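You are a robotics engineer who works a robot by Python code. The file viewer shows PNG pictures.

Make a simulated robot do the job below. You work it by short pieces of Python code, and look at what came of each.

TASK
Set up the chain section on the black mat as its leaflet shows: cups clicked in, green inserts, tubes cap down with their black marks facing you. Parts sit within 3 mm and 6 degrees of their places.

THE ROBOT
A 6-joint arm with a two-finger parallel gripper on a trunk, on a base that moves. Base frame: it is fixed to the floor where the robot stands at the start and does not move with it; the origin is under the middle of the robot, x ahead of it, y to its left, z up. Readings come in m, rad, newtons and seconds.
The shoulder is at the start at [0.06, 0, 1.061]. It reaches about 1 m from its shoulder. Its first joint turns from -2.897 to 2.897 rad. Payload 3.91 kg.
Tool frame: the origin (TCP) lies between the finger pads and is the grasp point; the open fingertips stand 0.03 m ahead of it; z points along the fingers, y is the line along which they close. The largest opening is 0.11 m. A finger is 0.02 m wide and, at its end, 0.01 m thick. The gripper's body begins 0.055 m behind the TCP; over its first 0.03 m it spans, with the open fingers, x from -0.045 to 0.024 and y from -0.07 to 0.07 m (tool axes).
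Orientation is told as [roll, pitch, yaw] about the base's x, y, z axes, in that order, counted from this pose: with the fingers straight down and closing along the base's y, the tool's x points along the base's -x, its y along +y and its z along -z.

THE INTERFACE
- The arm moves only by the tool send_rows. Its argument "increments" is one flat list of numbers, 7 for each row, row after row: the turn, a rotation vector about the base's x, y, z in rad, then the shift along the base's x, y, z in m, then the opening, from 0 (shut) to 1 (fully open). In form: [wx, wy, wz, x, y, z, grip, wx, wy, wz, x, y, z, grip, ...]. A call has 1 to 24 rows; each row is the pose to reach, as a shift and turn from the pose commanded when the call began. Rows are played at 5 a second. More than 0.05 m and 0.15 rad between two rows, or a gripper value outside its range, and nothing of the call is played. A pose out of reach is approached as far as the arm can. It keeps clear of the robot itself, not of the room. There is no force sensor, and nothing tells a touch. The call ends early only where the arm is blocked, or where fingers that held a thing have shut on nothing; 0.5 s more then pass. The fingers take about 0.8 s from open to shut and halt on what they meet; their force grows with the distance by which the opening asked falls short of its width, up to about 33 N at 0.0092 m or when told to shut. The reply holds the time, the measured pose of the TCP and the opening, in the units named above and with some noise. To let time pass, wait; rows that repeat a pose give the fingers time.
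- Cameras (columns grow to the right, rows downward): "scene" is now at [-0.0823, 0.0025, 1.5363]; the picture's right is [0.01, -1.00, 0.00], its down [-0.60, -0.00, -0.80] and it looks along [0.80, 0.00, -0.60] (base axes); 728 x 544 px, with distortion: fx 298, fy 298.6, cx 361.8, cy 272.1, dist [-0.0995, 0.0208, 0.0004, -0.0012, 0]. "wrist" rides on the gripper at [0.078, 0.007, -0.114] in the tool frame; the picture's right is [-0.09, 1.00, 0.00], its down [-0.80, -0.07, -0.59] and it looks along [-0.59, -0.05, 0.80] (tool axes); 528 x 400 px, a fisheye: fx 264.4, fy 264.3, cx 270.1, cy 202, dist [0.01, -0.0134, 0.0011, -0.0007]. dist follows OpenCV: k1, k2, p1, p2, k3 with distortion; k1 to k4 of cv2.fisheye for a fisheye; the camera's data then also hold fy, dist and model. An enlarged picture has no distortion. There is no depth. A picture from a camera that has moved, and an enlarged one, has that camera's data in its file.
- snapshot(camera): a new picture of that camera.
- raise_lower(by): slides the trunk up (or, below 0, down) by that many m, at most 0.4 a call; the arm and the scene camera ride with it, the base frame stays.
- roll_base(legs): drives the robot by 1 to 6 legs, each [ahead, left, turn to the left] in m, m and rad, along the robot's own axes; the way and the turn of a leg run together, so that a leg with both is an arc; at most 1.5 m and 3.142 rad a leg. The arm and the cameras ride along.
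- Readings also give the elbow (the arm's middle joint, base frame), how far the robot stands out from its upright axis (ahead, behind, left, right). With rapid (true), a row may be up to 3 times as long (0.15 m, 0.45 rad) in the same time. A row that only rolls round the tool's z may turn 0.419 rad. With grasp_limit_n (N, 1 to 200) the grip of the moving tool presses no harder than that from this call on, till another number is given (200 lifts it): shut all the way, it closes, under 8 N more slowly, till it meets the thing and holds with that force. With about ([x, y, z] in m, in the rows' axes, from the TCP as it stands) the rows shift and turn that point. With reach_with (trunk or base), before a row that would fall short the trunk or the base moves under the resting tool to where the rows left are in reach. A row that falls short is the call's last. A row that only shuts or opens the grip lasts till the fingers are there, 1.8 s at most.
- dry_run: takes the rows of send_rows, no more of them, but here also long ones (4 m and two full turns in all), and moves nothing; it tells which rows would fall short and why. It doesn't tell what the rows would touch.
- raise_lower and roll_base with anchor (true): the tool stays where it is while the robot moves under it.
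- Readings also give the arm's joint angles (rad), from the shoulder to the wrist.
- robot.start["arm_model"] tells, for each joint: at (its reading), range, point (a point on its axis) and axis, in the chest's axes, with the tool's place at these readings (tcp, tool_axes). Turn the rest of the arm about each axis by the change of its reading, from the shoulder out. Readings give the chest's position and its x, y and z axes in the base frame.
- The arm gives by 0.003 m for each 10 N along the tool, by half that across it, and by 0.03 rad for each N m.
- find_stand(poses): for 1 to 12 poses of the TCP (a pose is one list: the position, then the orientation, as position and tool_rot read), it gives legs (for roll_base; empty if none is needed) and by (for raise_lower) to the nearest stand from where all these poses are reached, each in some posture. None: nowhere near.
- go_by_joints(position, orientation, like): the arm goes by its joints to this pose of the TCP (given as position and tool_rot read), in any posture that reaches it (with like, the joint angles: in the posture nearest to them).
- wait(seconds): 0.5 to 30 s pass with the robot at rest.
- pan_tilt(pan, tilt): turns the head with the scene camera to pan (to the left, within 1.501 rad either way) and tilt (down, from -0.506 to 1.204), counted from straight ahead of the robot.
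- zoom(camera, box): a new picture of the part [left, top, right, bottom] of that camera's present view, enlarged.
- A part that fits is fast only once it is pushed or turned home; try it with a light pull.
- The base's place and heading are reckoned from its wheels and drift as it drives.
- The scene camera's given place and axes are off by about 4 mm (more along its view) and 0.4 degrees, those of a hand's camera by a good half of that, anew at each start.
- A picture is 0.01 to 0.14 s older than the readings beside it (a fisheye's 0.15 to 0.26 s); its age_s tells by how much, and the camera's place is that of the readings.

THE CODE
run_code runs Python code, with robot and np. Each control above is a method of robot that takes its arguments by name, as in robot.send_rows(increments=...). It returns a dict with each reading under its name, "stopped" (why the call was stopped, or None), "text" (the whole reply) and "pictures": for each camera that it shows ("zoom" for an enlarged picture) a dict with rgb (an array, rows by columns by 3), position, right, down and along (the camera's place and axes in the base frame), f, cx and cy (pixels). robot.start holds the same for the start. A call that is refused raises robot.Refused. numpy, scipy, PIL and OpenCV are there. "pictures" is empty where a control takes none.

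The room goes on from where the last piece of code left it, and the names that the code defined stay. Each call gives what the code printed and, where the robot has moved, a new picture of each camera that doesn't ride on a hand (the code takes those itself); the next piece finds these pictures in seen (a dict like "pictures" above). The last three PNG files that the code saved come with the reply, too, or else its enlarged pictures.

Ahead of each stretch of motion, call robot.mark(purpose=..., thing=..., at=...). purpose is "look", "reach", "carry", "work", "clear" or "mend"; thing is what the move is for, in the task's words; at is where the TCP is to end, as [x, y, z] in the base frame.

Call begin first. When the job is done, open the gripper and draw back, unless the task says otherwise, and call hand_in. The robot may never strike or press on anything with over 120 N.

Request:
begin()

```text
The code runs in /workdir/runs/start0.
t: 0.0
position: [0.2278, 0.4163, 1.1007]
tool_rot: [-0.001, -0.002, 0.0]
opening: 0.1102
joint angles: [-1.332, 0.4, 0.0, 1.518, 0.0, 1.222, 1.332]
elbow: [0.0911, 0.119, 1.4753]
trunk travel left (down, up): [-0.476, 0.064]
robot x, y, heading: [-0.0041, 0.0015, -0.003]
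stands out: [0.28, 0.28, 0.487, 0.28]
chest position: [-0.001, 0.0008, 1.061]
chest axes: [[1.0, 0.0, 0.0001], [0.0, 1.0, -0.0013], [-0.0001, 0.0013, 1.0]]
head pan, tilt: [0.007, 0.646]
at 0 s; pictures: scene
```

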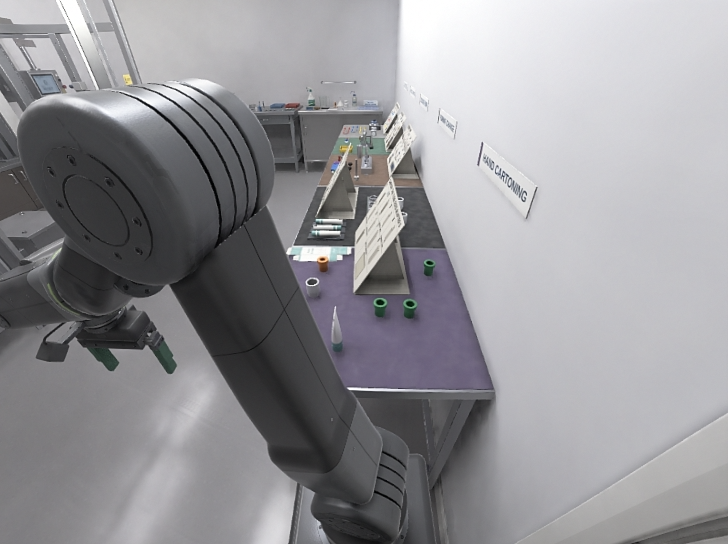

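```python
import json
print({k:v for k,v in robot.start.items() if k not in ('pictures','text')})
from PIL import Image
def save(p,name):
    Image.fromarray(np.asarray(p['rgb']).astype(np.uint8)).save(name)
r=robot.zoom(camera='scene',box=[270,150,470,300]); print(r['text']); save(r['pictures']['zoom'],'z1.png')
print({k:v for k,v in r['pictures']['zoom'].items() if k!='rgb'}, r['pictures']['zoom']['rgb'].shape)
r=robot.zoom(camera='scene',box=[270,230,510,410]); save(r['pictures']['zoom'],'z2.png')
r=robot.snapshot(camera='wrist'); save(r['pictures']['wrist'],'w.png')
print({k:v for k,v in r['pictures']['wrist'].items() if k!='rgb'})
print({k:v for k,v in robot.start['pictures']['scene'].items() if k!='rgb'})
```

```text
{'stopped': None, 't': 0.0, 'position': [0.2278, 0.4163, 1.1007], 'tool_rot': [-0.001, -0.002, 0.0], 'opening': 0.1102, 'joint angles': [-1.332, 0.4, 0.0, 1.518, 0.0, 1.222, 1.332], 'elbow': [0.0911, 0.119, 1.4753], 'trunk travel left (down, up)': [-0.476, 0.064], 'robot x, y, heading': [-0.0041, 0.0015, -0.003], 'stands out': [0.28, 0.28, 0.487, 0.28], 'chest position': [-0.001, 0.0008, 1.061], 'chest axes': [[1.0, 0.0, 0.0001], [0.0, 1.0, -0.0013], [-0.0001, 0.0013, 1.0]], 'head pan, tilt': [0.007, 0.646], 'arm_model': {'at': [-1.33221, 0.40038, 0.0, 1.51861, 0.0, 1.22225, 1.33221], 'range': [[-2.86234, 2.86234], [-1.46608, 2.05949], [0.0, 0.0], [0.03491, 2.6529], [-2.86234, 2.86234], [-2.00713, 2.00713], [-3.00197, 3.00197]], 'point': [[0.0601, -0.0011, -0.1799], [0.0601, -0.0014, 0.0001], [0.072, 0.0473, 0.119], [0.0889, 0.1162, 0.4157], [0.1104, 0.205, 0.3295], [0.2281, 0.4133, 0.2463], [0.228, 0.4134, 0.1763]], 'axis': [[-0.0001, 0.0013, -1.0], [-0.9717, 0.2363, 0.0004], [0.0, 0.0, 0.0], [-0.9717, 0.2363, 0.0004], [0.2221, 0.9138, -0.3401], [-0.9717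, 0.2363, 0.0004], [0.0, 0.0016, -1.0]], 'slides': [False, False, False, False, False, False, False], 'tcp': [0.228, 0.4136, 0.0413], 'tool_axes': [[-1.0, 0.0, 0.0], [0.0, 1.0, 0.0016], [0.0, 0.0016, -1.0]]}}
3.52 times; it has an f, cx and cy of its own
{'position': array([-0.0823,  0.0025,  1.5363]), 'right': array([ 0.0064, -1.    ,  0.0013]), 'down': array([-0.6024, -0.0049, -0.7982]), 'along': array([ 0.7982,  0.0043, -0.6024]), 'f': 1050.3, 'cx': 332.8, 'cy': 443.2, 'age_s': 0.032} (543, 728, 3)
{'position': array([0.1521, 0.4239, 1.2171]), 'right': array([ 0.0881,  0.9961, -0.0022]), 'down': array([ 0.8013, -0.0696,  0.5942]), 'along': array([ 0.5917, -0.0542, -0.8044]), 'f': 264.4, 'cx': 270.1, 'cy': 202.0, 'fy': 264.3, 'dist': array([ 0.01  , -0.0134,  0.0011, -0.0007]), 'model': 'fisheye', 'age_s': 0.178}
{'position': array([-0.0823,  0.0025,  1.5363]), 'right': array([ 0.0064, -1.    ,  0.0013]), 'down': array([-0.6024, -0.0049, -0.7982]), 'along': array([ 0.7982,  0.0043, -0.6024]), 'f': 298.0, 'cx': 361.8, 'cy': 272.1, 'fy': 298.6, 'dist': array([-0.0995,  0.0208,  0.0004, -0.0012,  0.    ]), 'model': 'radial', 'age_s': 0.032}
at 0 s; pictures: z1.png, z2.png, w.png
```

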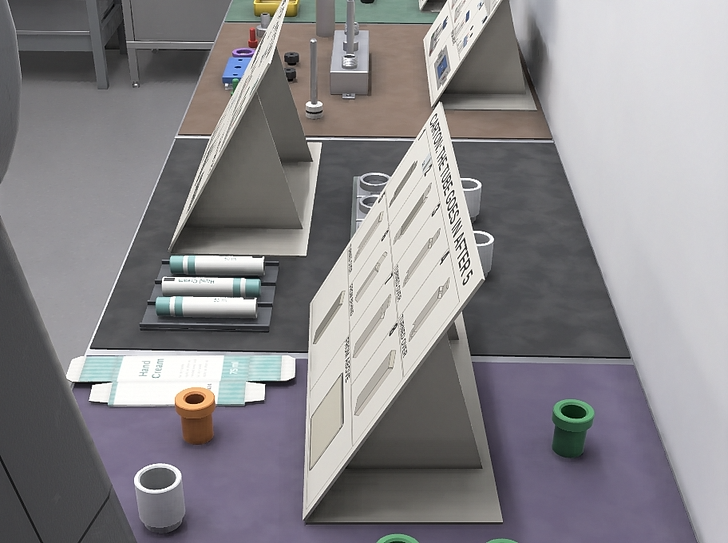

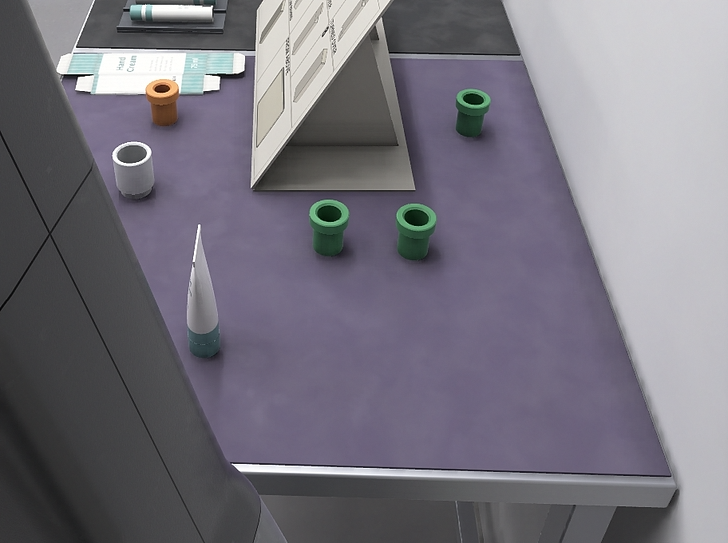

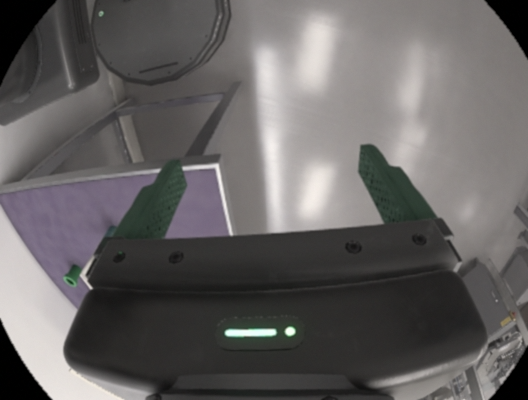

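```python
import cv2
from scipy.spatial.transform import Rotation as Rot
np.set_printoptions(precision=4,suppress=True,linewidth=150)
def camR(p): return np.array([p['right'],p['down'],p['along']],float).T
def Kof(p): return np.array([[p['f'],0,p['cx']],[0,p.get('fy',p['f']),p['cy']],[0,0,1.]])
def ray(p,uv):
    uv=np.array(uv,float).reshape(-1,1,2); K=Kof(p)
    m=p.get('model')
    if m=='fisheye': n=cv2.fisheye.undistortPoints(uv,K,np.array(p['dist'],float))
    elif m=='radial': n=cv2.undistortPointsIter(uv,K,np.array(p['dist'],float),None,None,(3,100,1e-9))
    else: n=cv2.undistortPoints(uv,K,np.zeros(5))
    n=n.reshape(-1,2); d=np.c_[n,np.ones(len(n))]@camR(p).T
    d/=np.linalg.norm(d,axis=1)[:,None]
    return d[0] if len(d)==1 else d
def proj(p,X):
    X=np.array(X,float).reshape(-1,3); c=(X-np.array(p['position']))@np.linalg.inv(camR(p)).T; K=Kof(p)
    m=p.get('model')
    if m=='fisheye': u,_=cv2.fisheye.projectPoints(c.reshape(-1,1,3),np.zeros(3),np.zeros(3),K,np.array(p['dist'],float))
    else: u,_=cv2.projectPoints(c.reshape(-1,1,3),np.zeros(3),np.zeros(3),K,np.array(p['dist'],float) if m=='radial' else np.zeros(5))
    u=u.reshape(-1,2)
    return u[0] if len(u)==1 else u
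def onz(p,uv,z):
    d=np.atleast_2d(ray(p,uv)); o=np.array(p['position']); X=o+d*((z-o[2])/d[:,2])[:,None]
    return X[0] if len(X)==1 else X
def tri(obs):
    A=np.zeros((3,3));b=np.zeros(3)
    for p,uv in obs:
        d=ray(p,uv);M=np.eye(3)-np.outer(d,d);A+=M;b+=M@np.array(p['position'])
    X=np.linalg.solve(A,b)
    return X,[float(np.linalg.norm(np.cross(ray(p,uv),X-np.array(p['position'])))) for p,uv in obs]
S0=robot.start['pictures']['scene']; W0=r['pictures']['wrist']
print(tri([(S0,(495,390)),(W0,(0,190))]))
print(tri([(S0,(410,303)),(W0,(72,280))]))
print(tri([(S0,(380,302)),(W0,(72,280))]))
for z in (0.7,0.75,0.8,0.85,0.9):
    print(z,onz(S0,[(495,390),(350,387),(446,248),(295,245),(424,188),(317,186)],z),onz(W0,(220,160),z))
print(onz(W0,(237,84),0))
```

```text
(array([ 0.3311, -0.3442,  0.8364]), [0.003965538291521074, 0.003965538291521068])
(array([ 0.5948, -0.1437,  0.9046]), [0.001453090490265229, 0.001453090490265262])
(array([ 0.5247, -0.0463,  0.9633]), [0.008833178573127666, 0.008833178573127562])
0.7 [[ 0.4172 -0.4134  0.7   ]
 [ 0.4326  0.0413  0.7   ]
 [ 1.2402 -0.4346  0.7   ]
 [ 1.2621  0.3656  0.7   ]
 [ 2.0882 -0.4576  0.7   ]
 [ 2.1165  0.3585  0.7   ]] [0.4075 0.2886 0.7   ]
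0.75 [[ 0.3873 -0.3885  0.75  ]
 [ 0.4018  0.039   0.75  ]
 [ 1.1611 -0.4084  0.75  ]
 [ 1.1817  0.3439  0.75  ]
 [ 1.9584 -0.4301  0.75  ]
 [ 1.985   0.3372  0.75  ]] [0.3828 0.3017 0.75  ]
0.8 [[ 0.3575 -0.3637  0.8   ]
 [ 0.3711  0.0366  0.8   ]
 [ 1.082  -0.3823  0.8   ]
 [ 1.1013  0.3222  0.8   ]
 [ 1.8286 -0.4026  0.8   ]
 [ 1.8536  0.3159  0.8   ]] [0.3581 0.3148 0.8   ]
0.85 [[ 0.3276 -0.3388  0.85  ]
 [ 0.3403  0.0343  0.85  ]
 [ 1.003  -0.3562  0.85  ]
 [ 1.0209  0.3005  0.85  ]
 [ 1.6989 -0.375   0.85  ]
 [ 1.7221  0.2947  0.85  ]] [0.3334 0.3279 0.85  ]
0.9 [[ 0.2977 -0.3139  0.9   ]
 [ 0.3095  0.032   0.9   ]
 [ 0.9239 -0.33    0.9   ]
 [ 0.9406  0.2788  0.9   ]
 [ 1.5691 -0.3475  0.9   ]
 [ 1.5906  0.2734  0.9   ]] [0.3087 0.341  0.9   ]
[0.3696 0.2508 0.    ]
at 0 s; pictures: none, as the robot has not moved
```

```python
def zoom(box,name=None,cam='scene'):
    p=robot.zoom(camera=cam,box=[float(b) for b in box])['pictures']['zoom']
    if name: save(p,name)
    return p
Z0a=zoom([350,180,430,240],'z1.png')
Z0b=zoom([290,200,370,260],'z2.png')
Z0c=zoom([350,245,460,327],'z3.png')
```

```text
at 0 s; pictures: z1.png, z2.png, z3.png
```

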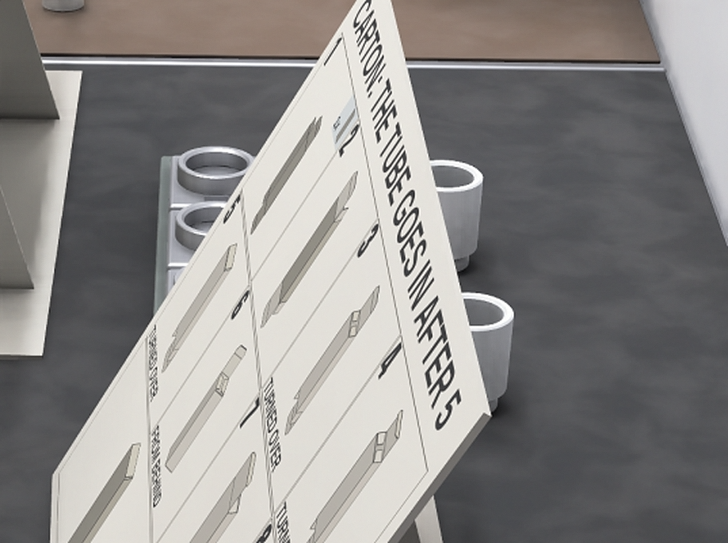

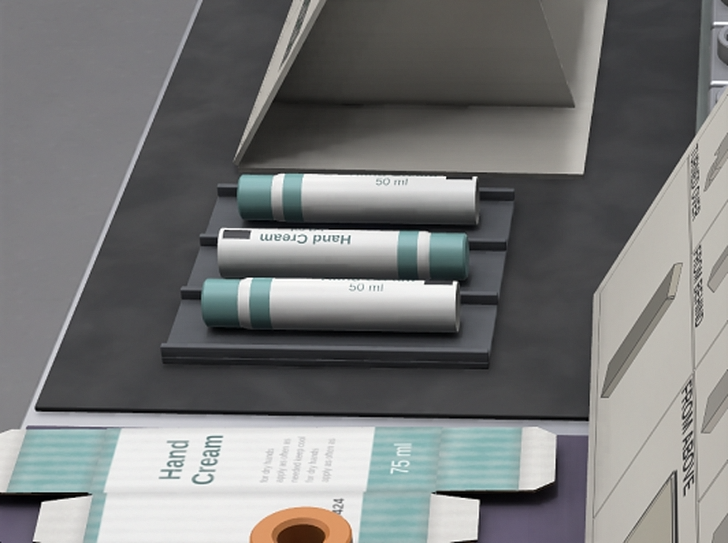

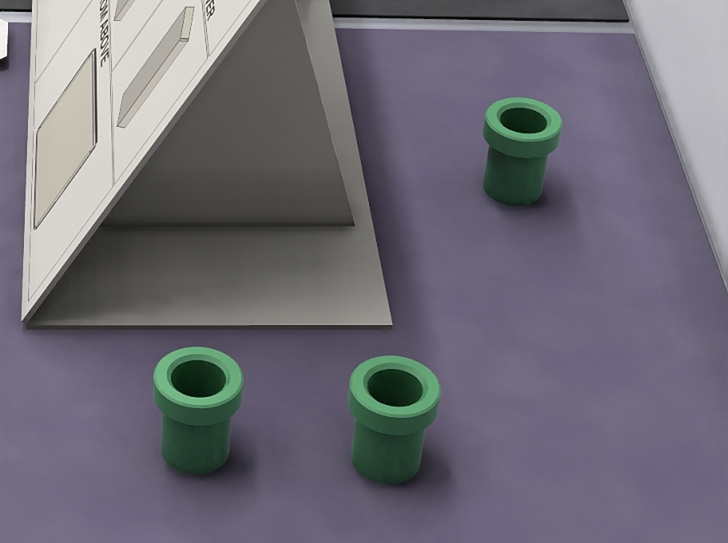

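```python
zt=0.85
print('leaflet black base',onz(Z0b,[(235,165),(583,174)],zt),onz(Z0a,[(43,355),(82,71)],zt))
print('rack',onz(Z0b,[(162,362),(490,366),(218,190),(513,193)],zt))
print('chain',onz(Z0a,[(160,160),(155,320)],zt),onz(Z0a,[(217,162),(212,218)],zt+0.03))
print('cups',onz(Z0a,[(447,262),(478,402)],zt),onz(S0,(314,294),zt))
print('ins',onz(Z0c,[(196,450),(387,458),(513,186)],zt))
print('leaflet purple',onz(Z0c,[(24,325),(392,325)],zt))
print('machine',onz(S0,[(0,262),(55,245),(297,171)],0))
print(onz(W0,[(470,260),(440,370),(525,255)],0))
```

```text
leaflet black base [[1.2793 0.245  0.85  ]
 [1.27   0.0485 0.85  ]] [[1.2696 0.0479 0.85  ]
 [1.6994 0.0322 0.85  ]]
rack [[1.064  0.2532 0.85  ]
 [1.0615 0.0893 0.85  ]
 [1.2489 0.2504 0.85  ]
 [1.2468 0.0867 0.85  ]]
chain [[ 1.5455 -0.0207  0.85  ]
 [ 1.3143 -0.0158  0.85  ]] [[ 1.4716 -0.055   0.88  ]
 [ 1.3886 -0.0499  0.88  ]]
cups [[ 1.3937 -0.1923  0.85  ]
 [ 1.2157 -0.1923  0.85  ]] [0.699  0.1735 0.85  ]
ins [[ 0.6053 -0.0528  0.85  ]
 [ 0.6005 -0.1466  0.85  ]
 [ 0.8226 -0.2469  0.85  ]]
leaflet purple [[ 0.698   0.0349  0.85  ]
 [ 0.6995 -0.1612  0.85  ]]
machine [[2.0965 3.6632 0.    ]
 [2.4154 3.3342 0.    ]
 [4.62   1.0643 0.    ]]
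[[1.8625 2.1048 0.    ]
 [6.2914 3.8918 0.    ]
 [2.0419 3.1557 0.    ]]
at 0 s; pictures: none, as the robot has not moved
```

```python
robot.mark(purpose='reach',thing='chain section on the black mat',at=[1.47,0.42,1.10])
r=robot.roll_base(legs=[[0,0.30,0],[0,0.534,-1.568],[0,0.71,0]])
print(r['text'])
```

```text
t: 9.4
position: [1.4661, 0.4118, 1.1019]
tool_rot: [-0.002, 0.001, -1.57]
opening: 0.1102
joint angles: [-1.332, 0.4, 0.0, 1.52, 0.0, 1.222, 1.332]
elbow: [1.1682, 0.5493, 1.4764]
trunk travel left (down, up): [-0.476, 0.064]
robot x, y, heading: [1.0478, 0.6385, -1.571]
stands out: [0.28, 0.28, 0.485, 0.28]
chest position: [1.0503, 0.6396, 1.0614]
chest axes: [[-0.0003, -1.0, 0.0001], [1.0, -0.0003, -0.001], [0.001, 0.0001, 1.0]]
head pan, tilt: [0.007, 0.646]
cut short: leg 2
at 9 s; pictures: scene
```

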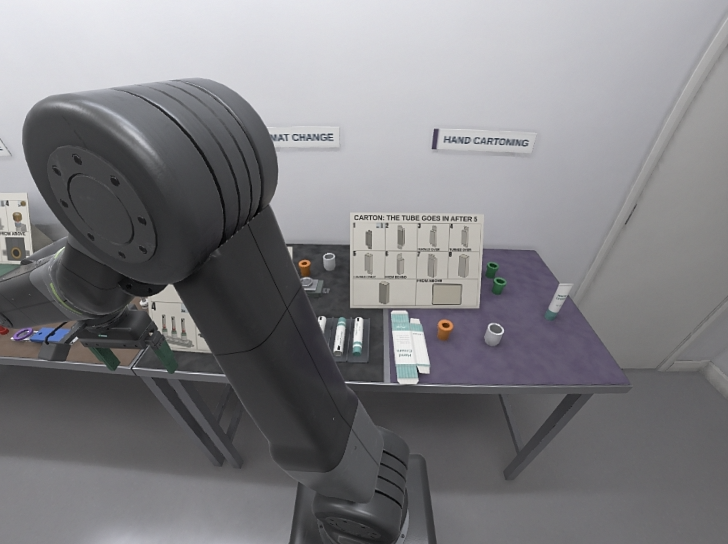

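```python
S1=seen['scene']
Z1a=zoom([280,240,360,300],'z1.png')
Z1b=zoom([425,300,515,367],'z2.png')
Z1c=zoom([305,305,385,365],'z3.png')
Z1d=zoom([460,250,530,302])
print({k:v for k,v in S1.items() if k!='rgb'})
```

```text
{'position': array([1.0523, 0.7218, 1.5363]), 'right': array([-1.   , -0.006,  0.001]), 'down': array([-0.0044,  0.6024, -0.7982]), 'along': array([ 0.0042, -0.7982, -0.6024]), 'f': 298.0, 'cx': 361.8, 'cy': 272.1, 'fy': 298.6, 'dist': array([-0.0995,  0.0208,  0.0004, -0.0012,  0.    ]), 'model': 'radial', 'age_s': 0.033}
at 9 s; pictures: z1.png, z2.png, z3.png
```

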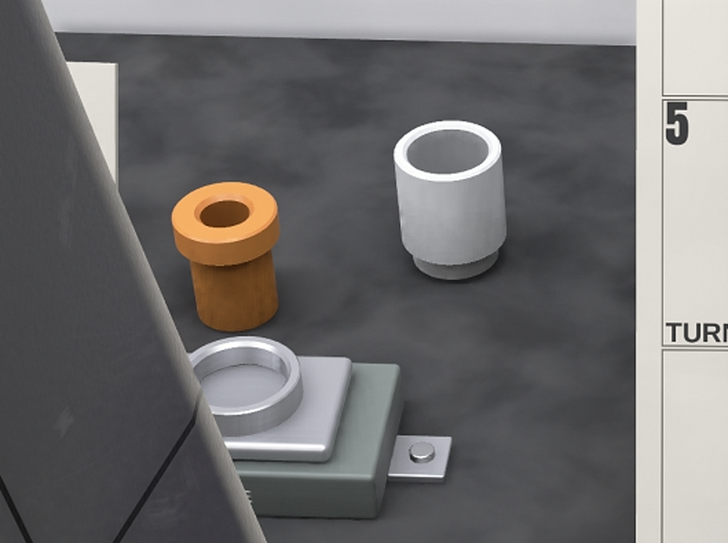

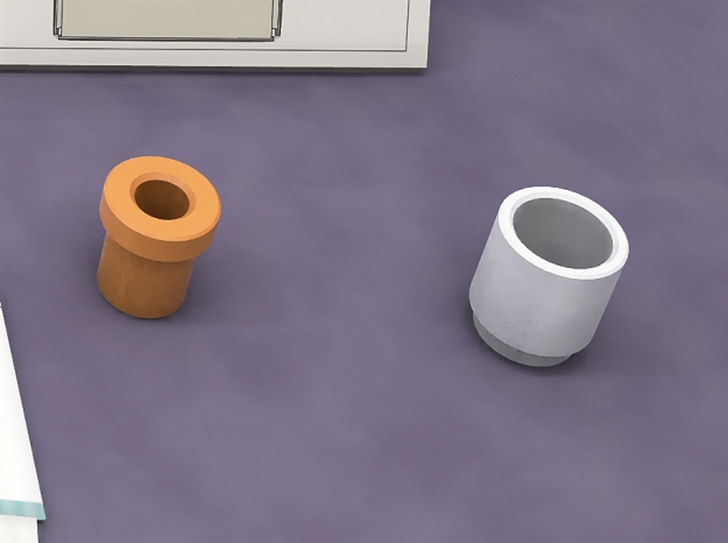

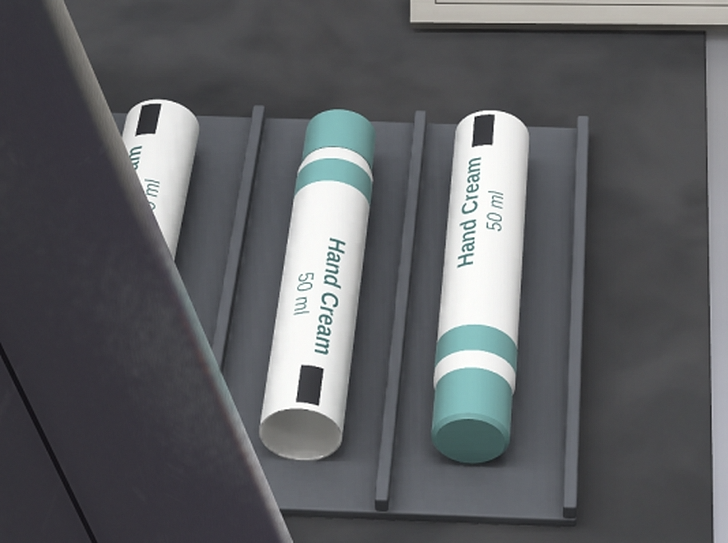

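```python
def wsnap(name=None):
    p=robot.snapshot(camera='wrist')['pictures']['wrist']
    if name: save(p,name)
    return p
W1=wsnap('w.png'); save(Z1d,'z1.png')
Z1e=zoom([130,280,230,355],'z2.png')
```

```text
at 9 s; pictures: w.png, z1.png, z2.png
```

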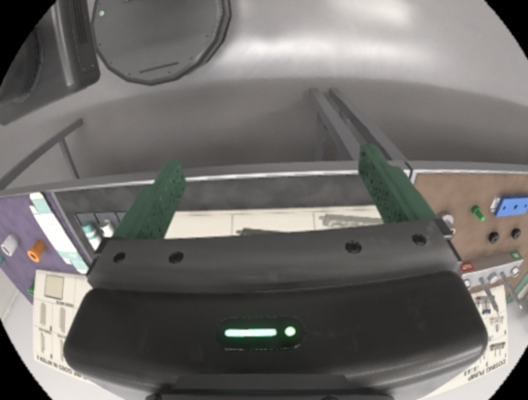

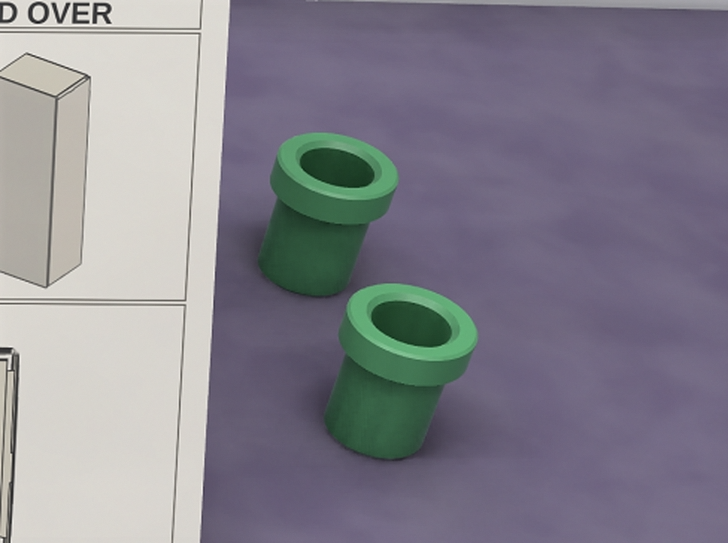

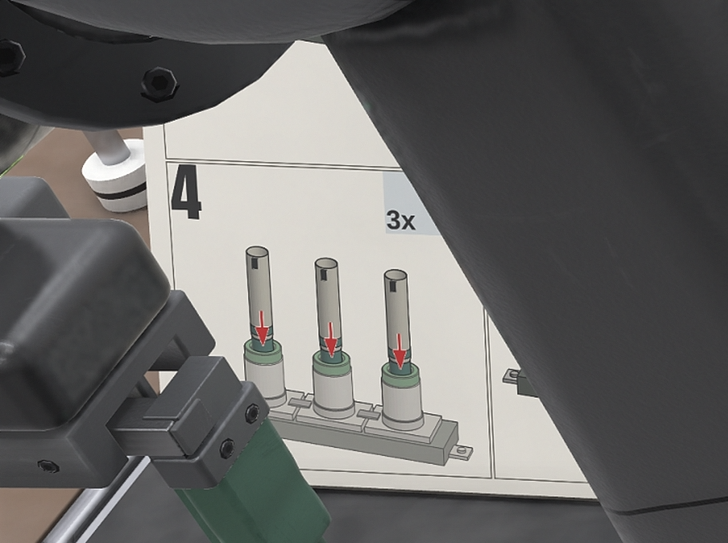

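```python
AM=robot.start['arm_model']
q0=np.array(AM['at']); PT=np.array(AM['point']); AX=np.array(AM['axis']); RG=np.array(AM['range'])
T0=np.eye(4); T0[:3,:3]=np.array(AM['tool_axes']).T; T0[:3,3]=AM['tcp']
RD=np.diag([-1.,1,-1])
def R_of(rpy): return Rot.from_euler('xyz',rpy).as_matrix()@RD
def rpy_of(R): return Rot.from_matrix(R@RD).as_euler('xyz')
def chestT(r):
    T=np.eye(4); T[:3,:3]=np.array(r['chest axes']).T; T[:3,3]=r['chest position']; return T
def chest_at(x,y,h,z):
    T=np.eye(4); T[:3,:3]=Rot.from_euler('z',h).as_matrix(); T[:3,3]=[x,y,z]; return T
def fk(q,C):
    T=C.copy(); pts=[]; axs=[]
    for i in range(7):
        pts.append(T[:3,:3]@PT[i]+T[:3,3]); axs.append(T[:3,:3]@AX[i])
        if i==2: continue
        R=Rot.from_rotvec(AX[i]/np.linalg.norm(AX[i])*(q[i]-q0[i])).as_matrix()
        A=np.eye(4);A[:3,:3]=R;A[:3,3]=PT[i]-R@PT[i]; T=T@A
    return T@T0,np.array(pts),np.array(axs)
from scipy.optimize import least_squares
IDX=[0,1,3,4,5,6]
def ik(p,R,C,qs):
    def f(x):
        q=np.zeros(7);q[IDX]=x;T=fk(q,C)[0]
        return np.r_[T[:3,3]-p,0.3*Rot.from_matrix(T[:3,:3]@R.T).as_rotvec()]
    s=least_squares(f,np.clip(np.array(qs)[IDX],RG[IDX,0]+1e-4,RG[IDX,1]-1e-4),bounds=(RG[IDX,0],RG[IDX,1]),xtol=1e-7,ftol=1e-7,max_nfev=60)
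    q=np.zeros(7);q[IDX]=s.x
    return q,np.linalg.norm(s.fun)
last=r
T,pts,_=fk(r['joint angles'],chestT(r)); print(T,pts,rpy_of(T[:3,:3]))
print('ins tops',tri([(Z0c,(198,377)),(Z1d,(412,322))]),tri([(Z0c,(395,386)),(Z1d,(337,165))]))
print('leaflet corner',tri([(Z0c,(24,323)),(Z1b,(427,68))]))
print('rack corners',tri([(Z0b,(162,347)),(Z1c,(577,508))]),tri([(Z0b,(490,350)),(Z1c,(588,117))]))
print('cup',tri([(S0,(312.5,281.5)),(Z1b,(563,233))]))
print('cup2',tri([(Z0a,(477,311)),(Z1a,(448,151))]))
print('mount plate',[onz(S1,[(298,483),(425,457)],z) for z in (0.7,0.8)])
print(tri([(S1,(298,483)),(W1,(98,78))]))
```

```text
[[ 0.0003  1.     -0.0001  1.4634]
 [ 1.     -0.0003  0.0001  0.4115]
 [ 0.0001 -0.0001 -1.      1.102 ]
 [ 0.      0.      0.      1.    ]] [[1.049  0.5795 0.8815]
 [1.0489 0.5795 1.0615]
 [1.0977 0.5676 1.1804]
 [1.1667 0.5507 1.477 ]
 [1.2553 0.5292 1.3907]
 [1.4634 0.4114 1.307 ]
 [1.4634 0.4115 1.237 ]] [-0.0001  0.0001 -1.5711]
ins tops (array([ 0.5862, -0.0507,  0.9171]), [0.0004957561371448612, 0.0004957561371448204]) (array([ 0.58  , -0.1415,  0.9178]), [0.0003803599752159097, 0.00038035997521619635])
leaflet corner (array([0.6746, 0.0333, 0.8726]), [0.000823405938173058, 0.0008234059381730583])
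rack corners (array([1.0351, 0.2437, 0.8779]), [0.00276150311674887, 0.0027615031167488196]) (array([1.03  , 0.0854, 0.8793]), [0.001643971311064387, 0.001643971311064393])
cup (array([0.6803, 0.1683, 0.9217]), [0.0008305507395163367, 0.000830550739516398])
cup2 (array([ 1.1768, -0.1818,  0.9241]), [0.0007110951496181178, 0.0007110951496182981])
mount plate [array([[1.2101, 0.4783, 0.7   ],
       [0.8873, 0.4149, 0.7   ]]), array([[1.1913, 0.5074, 0.8   ],
       [0.907 , 0.4516, 0.8   ]])]
(array([1.1852, 0.4929, 0.8109]), [0.017630611347056693, 0.017630611347056704])
at 9 s; pictures: none, as the robot has not moved
```

```python
from scipy.interpolate import CubicSpline, PchipInterpolator
from scipy.spatial.transform import Slerp
from scipy.ndimage import gaussian_filter1d
cmd={'p':np.array(last['position']),'R':R_of(last['tool_rot']),'g':1.0}
def resync(r):
    global last
    last=r; cmd['p']=np.array(r['position']); cmd['R']=R_of(r['tool_rot'])
def plan(wps,v=0.2,w=0.6,blend=0.03,start=None,acc=0.5):
    """wps: list of (p,R or None,g or None). Polyline with rounded corners, eased speed. returns list of (p,R,g)"""
    st=start or (cmd['p'],cmd['R'],cmd['g'])
    P=[np.array(st[0],float)];Rs=[st[1]];G=[st[2]]
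    for p,R,g in wps:
        P.append(np.array(p,float) if p is not None else P[-1]);Rs.append(Rs[-1] if R is None else R);G.append(G[-1] if g is None else g)
    P=np.array(P);RR=Rot.from_matrix(np.array(Rs))
    L=[max(np.linalg.norm(P[i+1]-P[i]),(RR[i+1]*RR[i].inv()).magnitude()*v/w,1e-5) for i in range(len(P)-1)]
    s=np.r_[0,np.cumsum(L)];N=2000;ss=np.linspace(0,s[-1],N)
    D=np.array([np.interp(ss,s,P[:,k]) for k in range(3)]).T
    Q=Slerp(s,RR)(np.clip(ss,0,s[-1])).as_quat()
    for i in range(1,N):
        if Q[i]@Q[i-1]<0:Q[i]*=-1
    X=np.c_[D,Q]
    if blend>0 and len(P)>2:
        k=int(min(blend/s[-1]*N,N-2))
        if k>1:
            Xp=np.r_[2*X[0]-X[k:0:-1],X,2*X[-1]-X[-2:-k-2:-1]]
            ker=np.ones(2*k+1)/(2*k+1)
            X=np.array([np.convolve(Xp[:,j],ker,'valid') for j in range(7)]).T
    gg=np.interp(ss,s,G)
    ta=min(acc,np.sqrt(s[-1]*acc/v)); vm=v*ta/acc; Tt=s[-1]/vm+ta
    n=max(1,int(np.ceil(Tt/0.2))); t=np.arange(1,n+1)/n*Tt
    sv=np.where(t<ta,0.5*vm/ta*t**2,np.where(t>Tt-ta,s[-1]-0.5*vm/ta*(Tt-t)**2,vm*(t-ta/2)))
    out=[]
    for a in sv:
        x=np.array([np.interp(a,ss,X[:,j]) for j in range(7)])
        out.append((x[:3],Rot.from_quat(x[3:]).as_matrix(),float(np.clip(np.interp(a,ss,gg),0,1))))
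    return out
def rows_of(path):
    inc=[]
    for p,R,g in path:
        inc+=list(Rot.from_matrix(R@cmd['R'].T).as_rotvec())+list(p-cmd['p'])+[g]
    return [float(x) for x in inc]
def play(path,quiet=False,**kw):
    global last
    nch=int(np.ceil(len(path)/24)); 
    for ch in np.array_split(np.arange(len(path)),nch):
        seg=[path[i] for i in ch]
        r=robot.send_rows(increments=rows_of(seg),**kw); last=r
        cmd['p'],cmd['R'],cmd['g']=seg[-1][0].copy(),seg[-1][1].copy(),seg[-1][2]
        if r['stopped'] or 'short' in r['text']:
            print('STOP',r['text']); resync(r); return r
    if not quiet: stat()
    return r
def stat():
    r=last
    print('t',r['t'],'pos',r['position'],'err mm',(np.array(r['position'])-cmd['p'])*1000,'rot',r['tool_rot'],'rerr',Rot.from_matrix(R_of(r['tool_rot'])@cmd['R'].T).as_rotvec(),'open',r['opening'],'q',r['joint angles'],'chest',r['chest position'])
def go(wps,v=0.2,w=0.6,blend=0.03,**kw): return play(plan(wps,v,w,blend),**kw)
def Rdown(yaw): return R_of([0,0,yaw])
path=plan([([1.25,0.26,1.10],None,None),([0.95,0.19,1.08],None,None),([0.68,0.168,1.01],Rdown(-np.pi/2),0.72)],v=0.23,blend=0.1)
print(len(path)); print(robot.dry_run(increments=rows_of(path))['text'])
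```

```text
22
every row is in reach
at 9 s; pictures: scene
```

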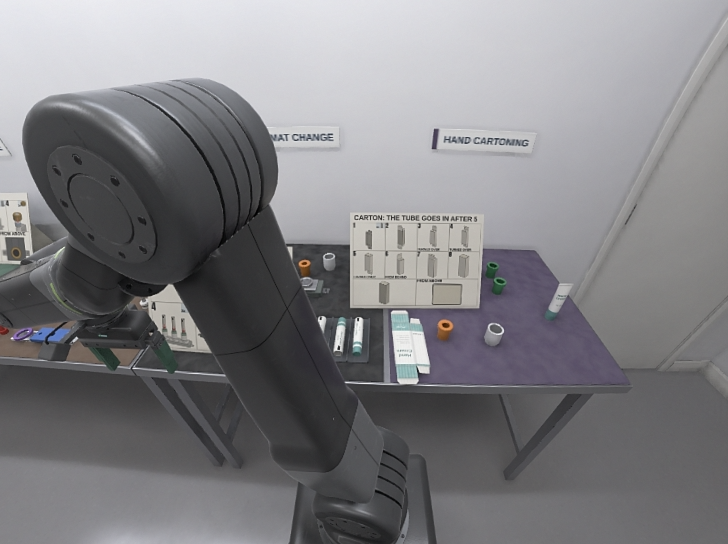

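```python
print('purple top',tri([(S0,(404,226.5)),(S1,(484,214))]),tri([(S0,(391,178.5)),(S1,(351,212))]))
robot.mark(purpose='reach',thing='cup',at=[0.68,0.168,1.01])
r=play(path)
W2=wsnap('w.png')
```

```text
purple top (array([ 0.6744, -0.1151,  1.1312]), [0.0021567737067109314, 0.0021567737067110584]) (array([ 1.0881, -0.1105,  1.13  ]), [0.006753863834515432, 0.006753863834515136])
t 14.9 pos [0.6811, 0.1686, 1.0117] err mm [1.1 0.6 1.7] rot [0.0, 0.002, -1.568] rerr [0.002  0.     0.0028] open 0.0799 q [0.613, 0.717, 0.0, 1.304, -0.002, 1.121, -0.614] chest [1.0485, 0.6376, 1.0617]
at 15 s; pictures: scene, w.png
```

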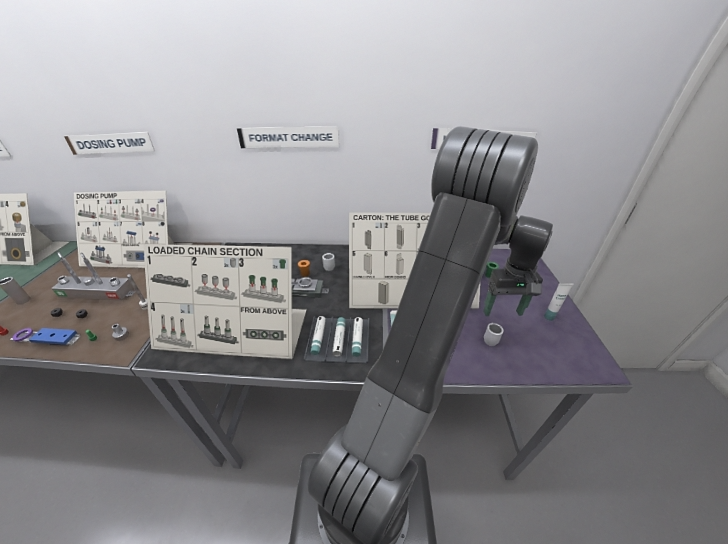

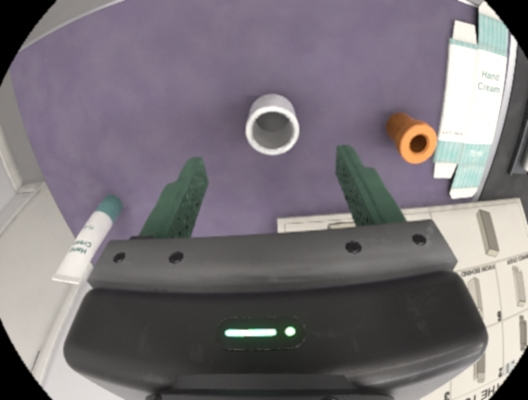

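```python
S2=seen['scene']
Z2a=zoom([138,238,308,365],'z1.png')
Z2b=zoom([190,245,295,324],'z2.png')
Z2c=zoom([190,290,295,369],'z3.png')
```

```text
at 15 s; pictures: z1.png, z2.png, z3.png
```

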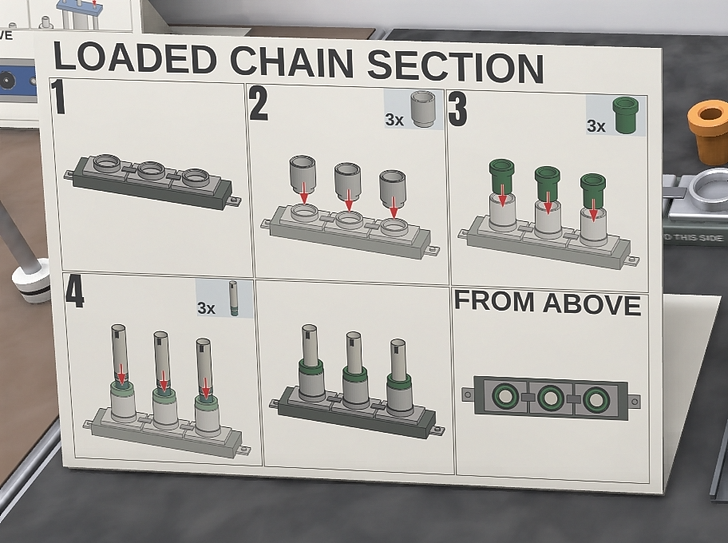

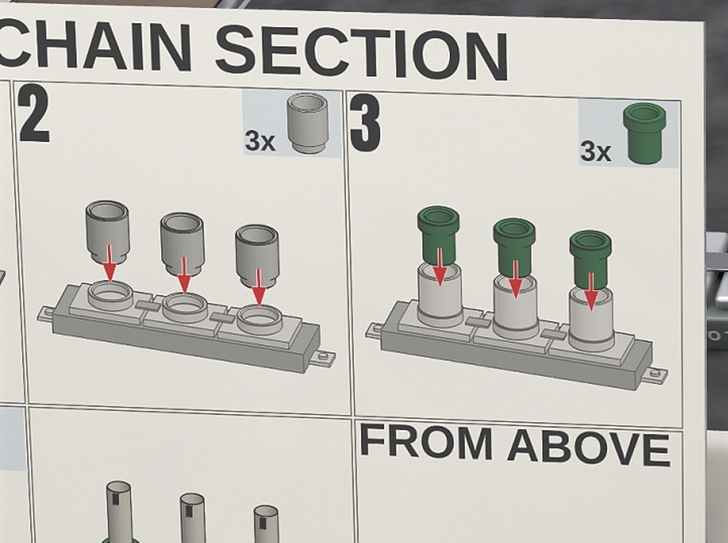

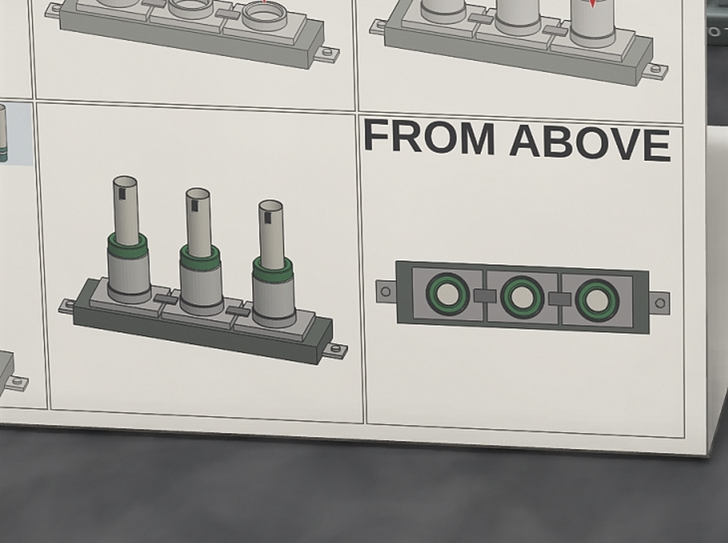

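```python
Z2d=zoom([295,305,379,368],'z1.png')
Z2e=zoom([275,240,359,303],'z2.png')
Z2w=zoom([215,80,331,168],'z3.png',cam='wrist')
print({k:v for k,v in Z2w.items() if k!='rgb'},Z2w['rgb'].shape)
```

```text
{'position': array([0.688 , 0.2464, 1.125 ]), 'right': array([ 0.9964, -0.0852,  0.0022]), 'down': array([-0.0699, -0.8022,  0.593 ]), 'along': array([-0.0487, -0.5909, -0.8053]), 'f': 1098.7, 'cx': 250.0, 'cy': 612.9, 'age_s': 0.201} (528, 528, 3)
at 15 s; pictures: z1.png, z2.png, z3.png
```

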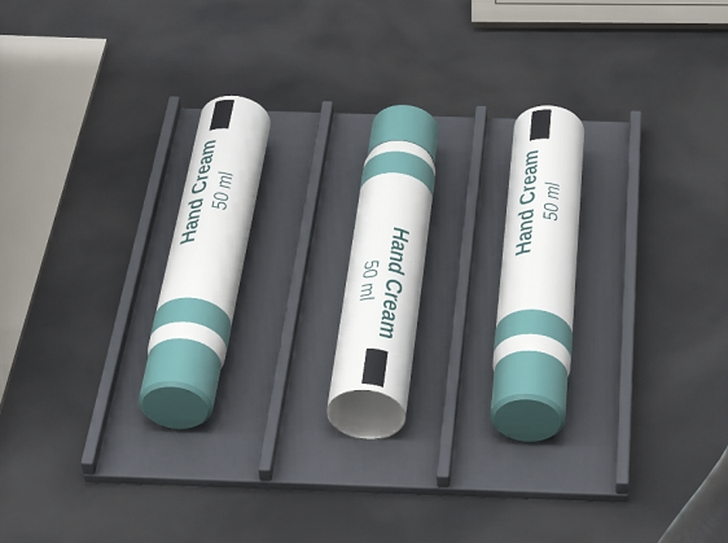

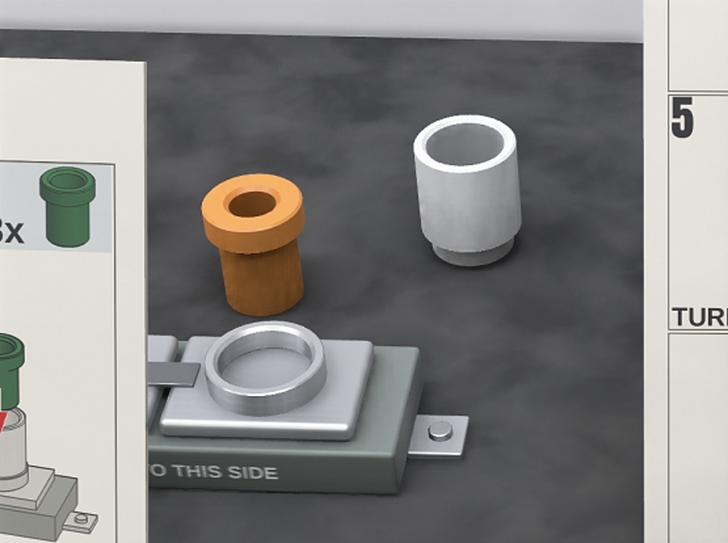

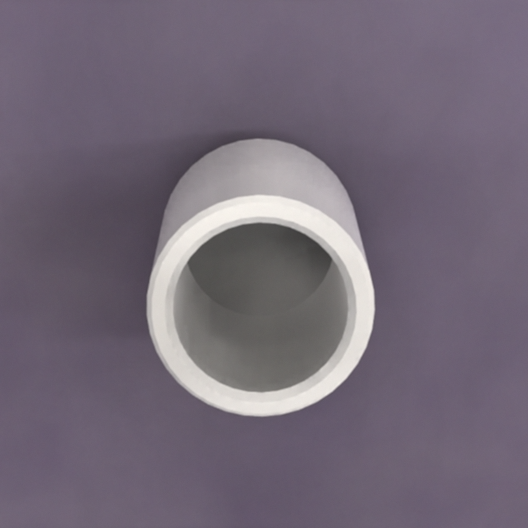

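```python
from scipy.ndimage import map_coordinates, gaussian_filter
def circ(c,rad,ang=None,n=(0,0,1)):
    if ang is None: ang=np.linspace(0,2*np.pi,90)
    n=np.array(n,float);n/=np.linalg.norm(n)
    e1=np.array([1.,0,0])-n*n[0] if abs(n[0])<0.9 else np.array([0,1.,0])-n*n[1]
    e1/=np.linalg.norm(e1);e2=np.cross(n,e1)
    return np.array(c)+rad*(np.outer(np.cos(ang),e1)+np.outer(np.sin(ang),e2))
def edges(p,c,rad,win=8,a0=0,a1=360,pol=0,n=(0,0,1),N=72,thr=2.0):
    ang=np.radians(np.linspace(a0,a1,N)); u=proj(p,circ(c,rad,ang,n)); t=proj(p,circ(c,rad,ang+0.01,n))-u
    nn=np.c_[t[:,1],-t[:,0]];nn/=np.linalg.norm(nn,axis=1)[:,None]
    nn*=np.sign(np.sum(nn*(u-proj(p,c)),1))[:,None]
    im=gaussian_filter(np.asarray(p['rgb'],float),(1,1,0)); s=np.arange(-win,win+.01,0.25); out=[]
    for a,b in zip(u,nn):
        q=a+s[:,None]*b
        if q.min()<0 or q[:,0].max()>im.shape[1]-1 or q[:,1].max()>im.shape[0]-1: continue
        v=np.array([map_coordinates(im[:,:,k],[q[:,1],q[:,0]],order=1) for k in range(3)])
        g=gaussian_filter1d(v,3,axis=1,order=1,mode='nearest')*4
        g=np.linalg.norm(g,axis=0)/1.73 if pol==0 else pol*g.mean(0)
        i=np.argmax(g)
        if g[i]>thr and 2<i<len(s)-3: out.append(q[i])
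    return np.array(out)
def fitc(obs,c,rad,fixz=False,fixr=False):
    def un(x): return np.array([x[0],x[1],c[2] if fixz else x[2]]),(rad if fixr else x[3])
    def f(x):
        cc,rr=un(x)
        return np.r_[np.concatenate([np.linalg.norm(onz(p,e,cc[2])-cc,axis=1)-rr for p,e in obs])*1000,1e-3*(x-np.r_[c,rad])]
    s=least_squares(f,np.r_[c,rad],loss='cauchy',f_scale=0.2,x_scale=1e-3)
    cc,rr=un(s.x); return cc,rr,np.median(np.abs(s.fun))
def fitcircle(ps,c,rad,wins=(12,5),fixz=False,fixr=False,**kw):
    for win in wins:
        obs=[(p,edges(p,c,rad,win,**kw)) for p in ps]
        c,rad,e=fitc(obs,c,rad,fixz,fixr)
    return c,rad,e
def over(p,curves,name,pts=None,scale=1):
    im=np.ascontiguousarray(np.asarray(p['rgb']).astype(np.uint8)).copy()
    if scale!=1: im=cv2.resize(im,None,fx=scale,fy=scale,interpolation=cv2.INTER_CUBIC)
    cols=[(255,0,0),(0,255,255),(255,255,0),(255,0,255),(0,100,255),(0,255,0)]
    for i,cu in enumerate(curves):
        u=(np.atleast_2d(proj(p,cu))+0.5)*scale-0.5
        for a in u:
            if np.all(np.abs(a)<1e4): cv2.circle(im,(int(a[0]*16),int(a[1]*16)),12,cols[i%6],-1,cv2.LINE_AA,4)
    if pts is not None:
        for a in pts: cv2.circle(im,(int(a[0]*scale),int(a[1]*scale)),1,(0,255,0),-1)
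    Image.fromarray(im).save(name)
def zat(X,half,cam='wrist',name=None):
    p=robot.snapshot(camera=cam)['pictures'][cam]; u=proj(p,X); H,Wd=p['rgb'].shape[:2]
    hy=half if cam=='wrist' else half*0.747
    return zoom([max(0,u[0]-half),max(0,u[1]-hy),min(Wd,u[0]+half),min(H,u[1]+hy)],name,cam)
Zs=zat([0.68,0.168,0.90],40,'scene')
c1,r1,e=fitcircle([Z2w],onz(Z2w,(261,305),0.922),0.022,fixz=True,pol=-1);print(c1,r1,e)
c2,r2,e=fitcircle([Zs],np.array([0.68,0.168,0.922]),0.022,fixz=True,pol=-1,a0=160,a1=340,wins=(20,8,4));print(c2,r2,e)
obs=[(Z2w,edges(Z2w,c1,r1,4,pol=-1)),(Zs,edges(Zs,c2,r2,4,pol=-1,a0=150,a1=330))]
c,rr,e=fitc(obs,c1,r1);print(c,rr,e)
over(Z2w,[circ(c,rr),circ(c-[0,0,0.045],rr)],'z1.png');over(Zs,[circ(c,rr),circ(c-[0,0,0.045],rr),circ(c-[0,0,0.055],0.018)],'z2.png')
print('leaflet corner',tri([(W2,(277.5,219)),(Z1b,(427,68))]))
```

```text
[0.6837 0.1684 0.922 ] 0.021724295894575762 0.02976723686571453
[0.6806 0.1668 0.922 ] 0.021850713198203482 0.04231189771919559
[0.6838 0.1705 0.9272] 0.021138112299317308 0.1429085429945024
leaflet corner (array([0.68  , 0.0419, 0.8818]), [3.5265182475098205e-05, 3.526518247513959e-05])
at 15 s; pictures: z1.png, z2.png
```

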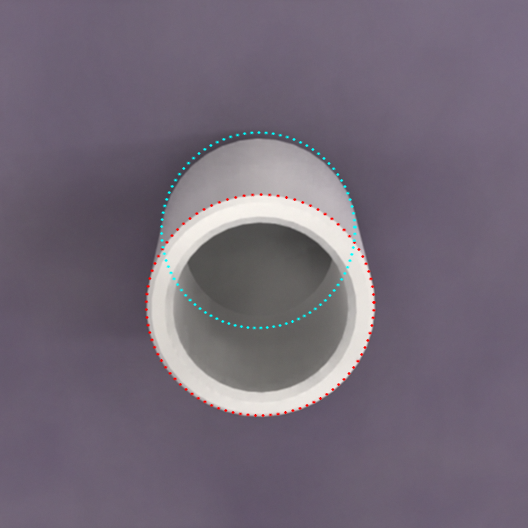

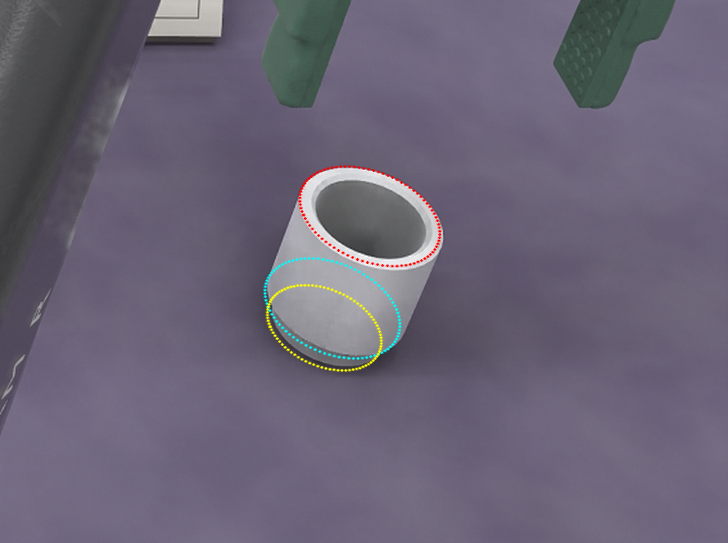

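```python
zt=0.87
print('bl bottom',onz(Z2a,[(63,467),(664,494)],zt),'top',onz(Z2a,[(34,29),(662,48)],1.13),'base back',onz(Z2d,(106,39),zt+.002))
print('pl bottom',onz(S1,[(350,308),(479.5,308)],zt),onz(Z2d,(472,22),zt),'top',onz(S1,[(351,212),(484,214)],1.13))
print('chain base corner',onz(Z2e,[(398,493),(147,489)],zt),'tab',onz(Z2e,(441,432),zt+.004))
for z in (0.89,0.895,0.90): print(z,'top corners',onz(Z2e,[(404,459),(419,347),(147,456)],z))
for z in (0.90,0.905,0.91): print(z,'ring',onz(Z2e,[(266,358),(205,358),(327,358)],z),onz(Z0a,[(217,162),(212,218)],z))
print('orange',onz(Z2e,(253,203),0.92),'cup',onz(Z2e,(465,143),0.922),onz(Z0a,[(447,176),(477,311)],0.922))
print('wall',onz(Z2e,[(200,33),(600,42)],zt), 'edge',onz(S2,[(134,369),(340,383),(630,386)],zt))
print('ins3',onz(Z0c,(523,118),0.917))
print('tubes',onz(Z2d,[(175,409),(236,118),(367,414),(404,125),(526,420),(550,125)],zt+0.004+0.0125))
print('rack',onz(Z2d,[(88,462),(265,470),(443,477),(622,484),(174,97),(328,102),(481,107),(636,112)],zt+0.01))
```

```text
bl bottom [[1.6594 0.2075 0.87  ]
 [1.24   0.2276 0.87  ]] top [[1.6524 0.0559 1.13  ]
 [1.2332 0.0775 1.13  ]] base back [1.2303 0.0396 0.872 ]
pl bottom [[1.0936 0.0298 0.87  ]
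 [0.6726 0.0295 0.87  ]] [1.0936 0.0278 0.87  ] top [[ 1.0905 -0.1254  1.13  ]
 [ 0.6724 -0.1222  1.13  ]]
chain base corner [[ 1.1917 -0.0207  0.87  ]
 [ 1.2899 -0.0226  0.87  ]] tab [ 1.1779 -0.0526  0.874 ]
0.89 top corners [[ 1.1873 -0.018   0.89  ]
 [ 1.1891 -0.0867  0.89  ]
 [ 1.2864 -0.0192  0.89  ]]
0.895 top corners [[ 1.1863 -0.0123  0.895 ]
 [ 1.188  -0.0805  0.895 ]
 [ 1.2845 -0.0135  0.895 ]]
0.9 top corners [[ 1.1852 -0.0065  0.9   ]
 [ 1.187  -0.0743  0.9   ]
 [ 1.2827 -0.0078  0.9   ]]
0.9 ring [[ 1.2469 -0.067   0.9   ]
 [ 1.2712 -0.0669  0.9   ]
 [ 1.2227 -0.0671  0.9   ]] [[ 1.4242 -0.0532  0.9   ]
 [ 1.3437 -0.0483  0.9   ]]
0.905 ring [[ 1.2454 -0.0608  0.905 ]
 [ 1.2694 -0.0607  0.905 ]
 [ 1.2214 -0.0609  0.905 ]] [[ 1.4124 -0.0528  0.905 ]
 [ 1.3325 -0.0479  0.905 ]]
0.91 ring [[ 1.2438 -0.0546  0.91  ]
 [ 1.2677 -0.0545  0.91  ]
 [ 1.22   -0.0547  0.91  ]] [[ 1.4005 -0.0524  0.91  ]
 [ 1.3213 -0.0475  0.91  ]]
orange [ 1.2623 -0.1449  0.92  ] cup [ 1.1778 -0.1868  0.922 ] [[ 1.3533 -0.1828  0.922 ]
 [ 1.1797 -0.1819  0.922 ]]
wall [[ 1.3294 -0.3601  0.87  ]
 [ 1.1306 -0.3526  0.87  ]] edge [[1.6708 0.2771 0.87  ]
 [1.107  0.2997 0.87  ]
 [0.349  0.3285 0.87  ]]
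ins3 [ 0.7965 -0.2388  0.917 ]
tubes [[1.179  0.2196 0.8865]
 [1.1742 0.094  0.8865]
 [1.1185 0.2212 0.8865]
 [1.1144 0.0971 0.8865]
 [1.0686 0.2232 0.8865]
 [1.0629 0.0969 0.8865]]
rack [[1.2047 0.2348 0.88  ]
 [1.1493 0.2375 0.88  ]
 [1.094  0.2398 0.88  ]
 [1.0386 0.2421 0.88  ]
 [1.199  0.0775 0.88  ]
 [1.1432 0.0797 0.88  ]
 [1.0879 0.0819 0.88  ]
 [1.0323 0.0841 0.88  ]]
at 15 s; pictures: none, as the robot has not moved
```

```python
print('plate',tri([(S2,(305,455)),(W1,(99,82))]))
def toolT(r=None):
    r=r or last; T=np.eye(4);T[:3,:3]=R_of(r['tool_rot']);T[:3,3]=r['position'];return T
def tf(T,X): return np.array(X,float)@T[:3,:3].T+T[:3,3]
def seg(a,b,n=30): return np.linspace(a,b,n)
def boxe(lo,hi,n=20):
    out=[]
    for ax in range(3):
        o=[k for k in range(3) if k!=ax]
        for a in (lo,hi):
            for b in (lo,hi):
                p=np.zeros(3);p[o[0]]=a[o[0]];p[o[1]]=b[o[1]];q=p.copy();p[ax]=lo[ax];q[ax]=hi[ax];out.append(seg(p,q,n))
    return np.concatenate(out)
Zh2=zoom([445,205,595,320])
T,pts,axs=fk(last['joint angles'],chestT(last)); R2=last
over(Zh2,[tf(T,boxe([-.045,-.07,-.085],[.024,.07,-.055])),circ(pts[5],0.045,n=axs[5]),seg(pts[5]-.06*axs[5],pts[5]+.06*axs[5],13),tf(T,boxe([.058,-.013,-.134],[.098,.027,-.094])),circ(pts[6],0.04)],'z1.png')
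Ts,ps,as_=fk(robot.start['joint angles'],chestT(robot.start))
over(S0,[tf(Ts,boxe([-.045,-.07,-.085],[.024,.07,-.055])),circ(ps[5],0.045,n=as_[5]),seg(ps[5]-.06*as_[5],ps[5]+.06*as_[5],13),tf(Ts,boxe([.058,-.013,-.134],[.098,.027,-.094])),circ(ps[6],0.04),seg(ps[4],ps[5])],'z2.png',scale=4)
Image.open('z2.png').crop((0,900,800,1560)).save('z2.png')
save(Zh2,'z3.png')
```

```text
plate (array([1.1809, 0.4624, 0.8207]), [0.007421061726103248, 0.00742106172610322])
at 15 s; pictures: z1.png, z2.png, z3.png
```

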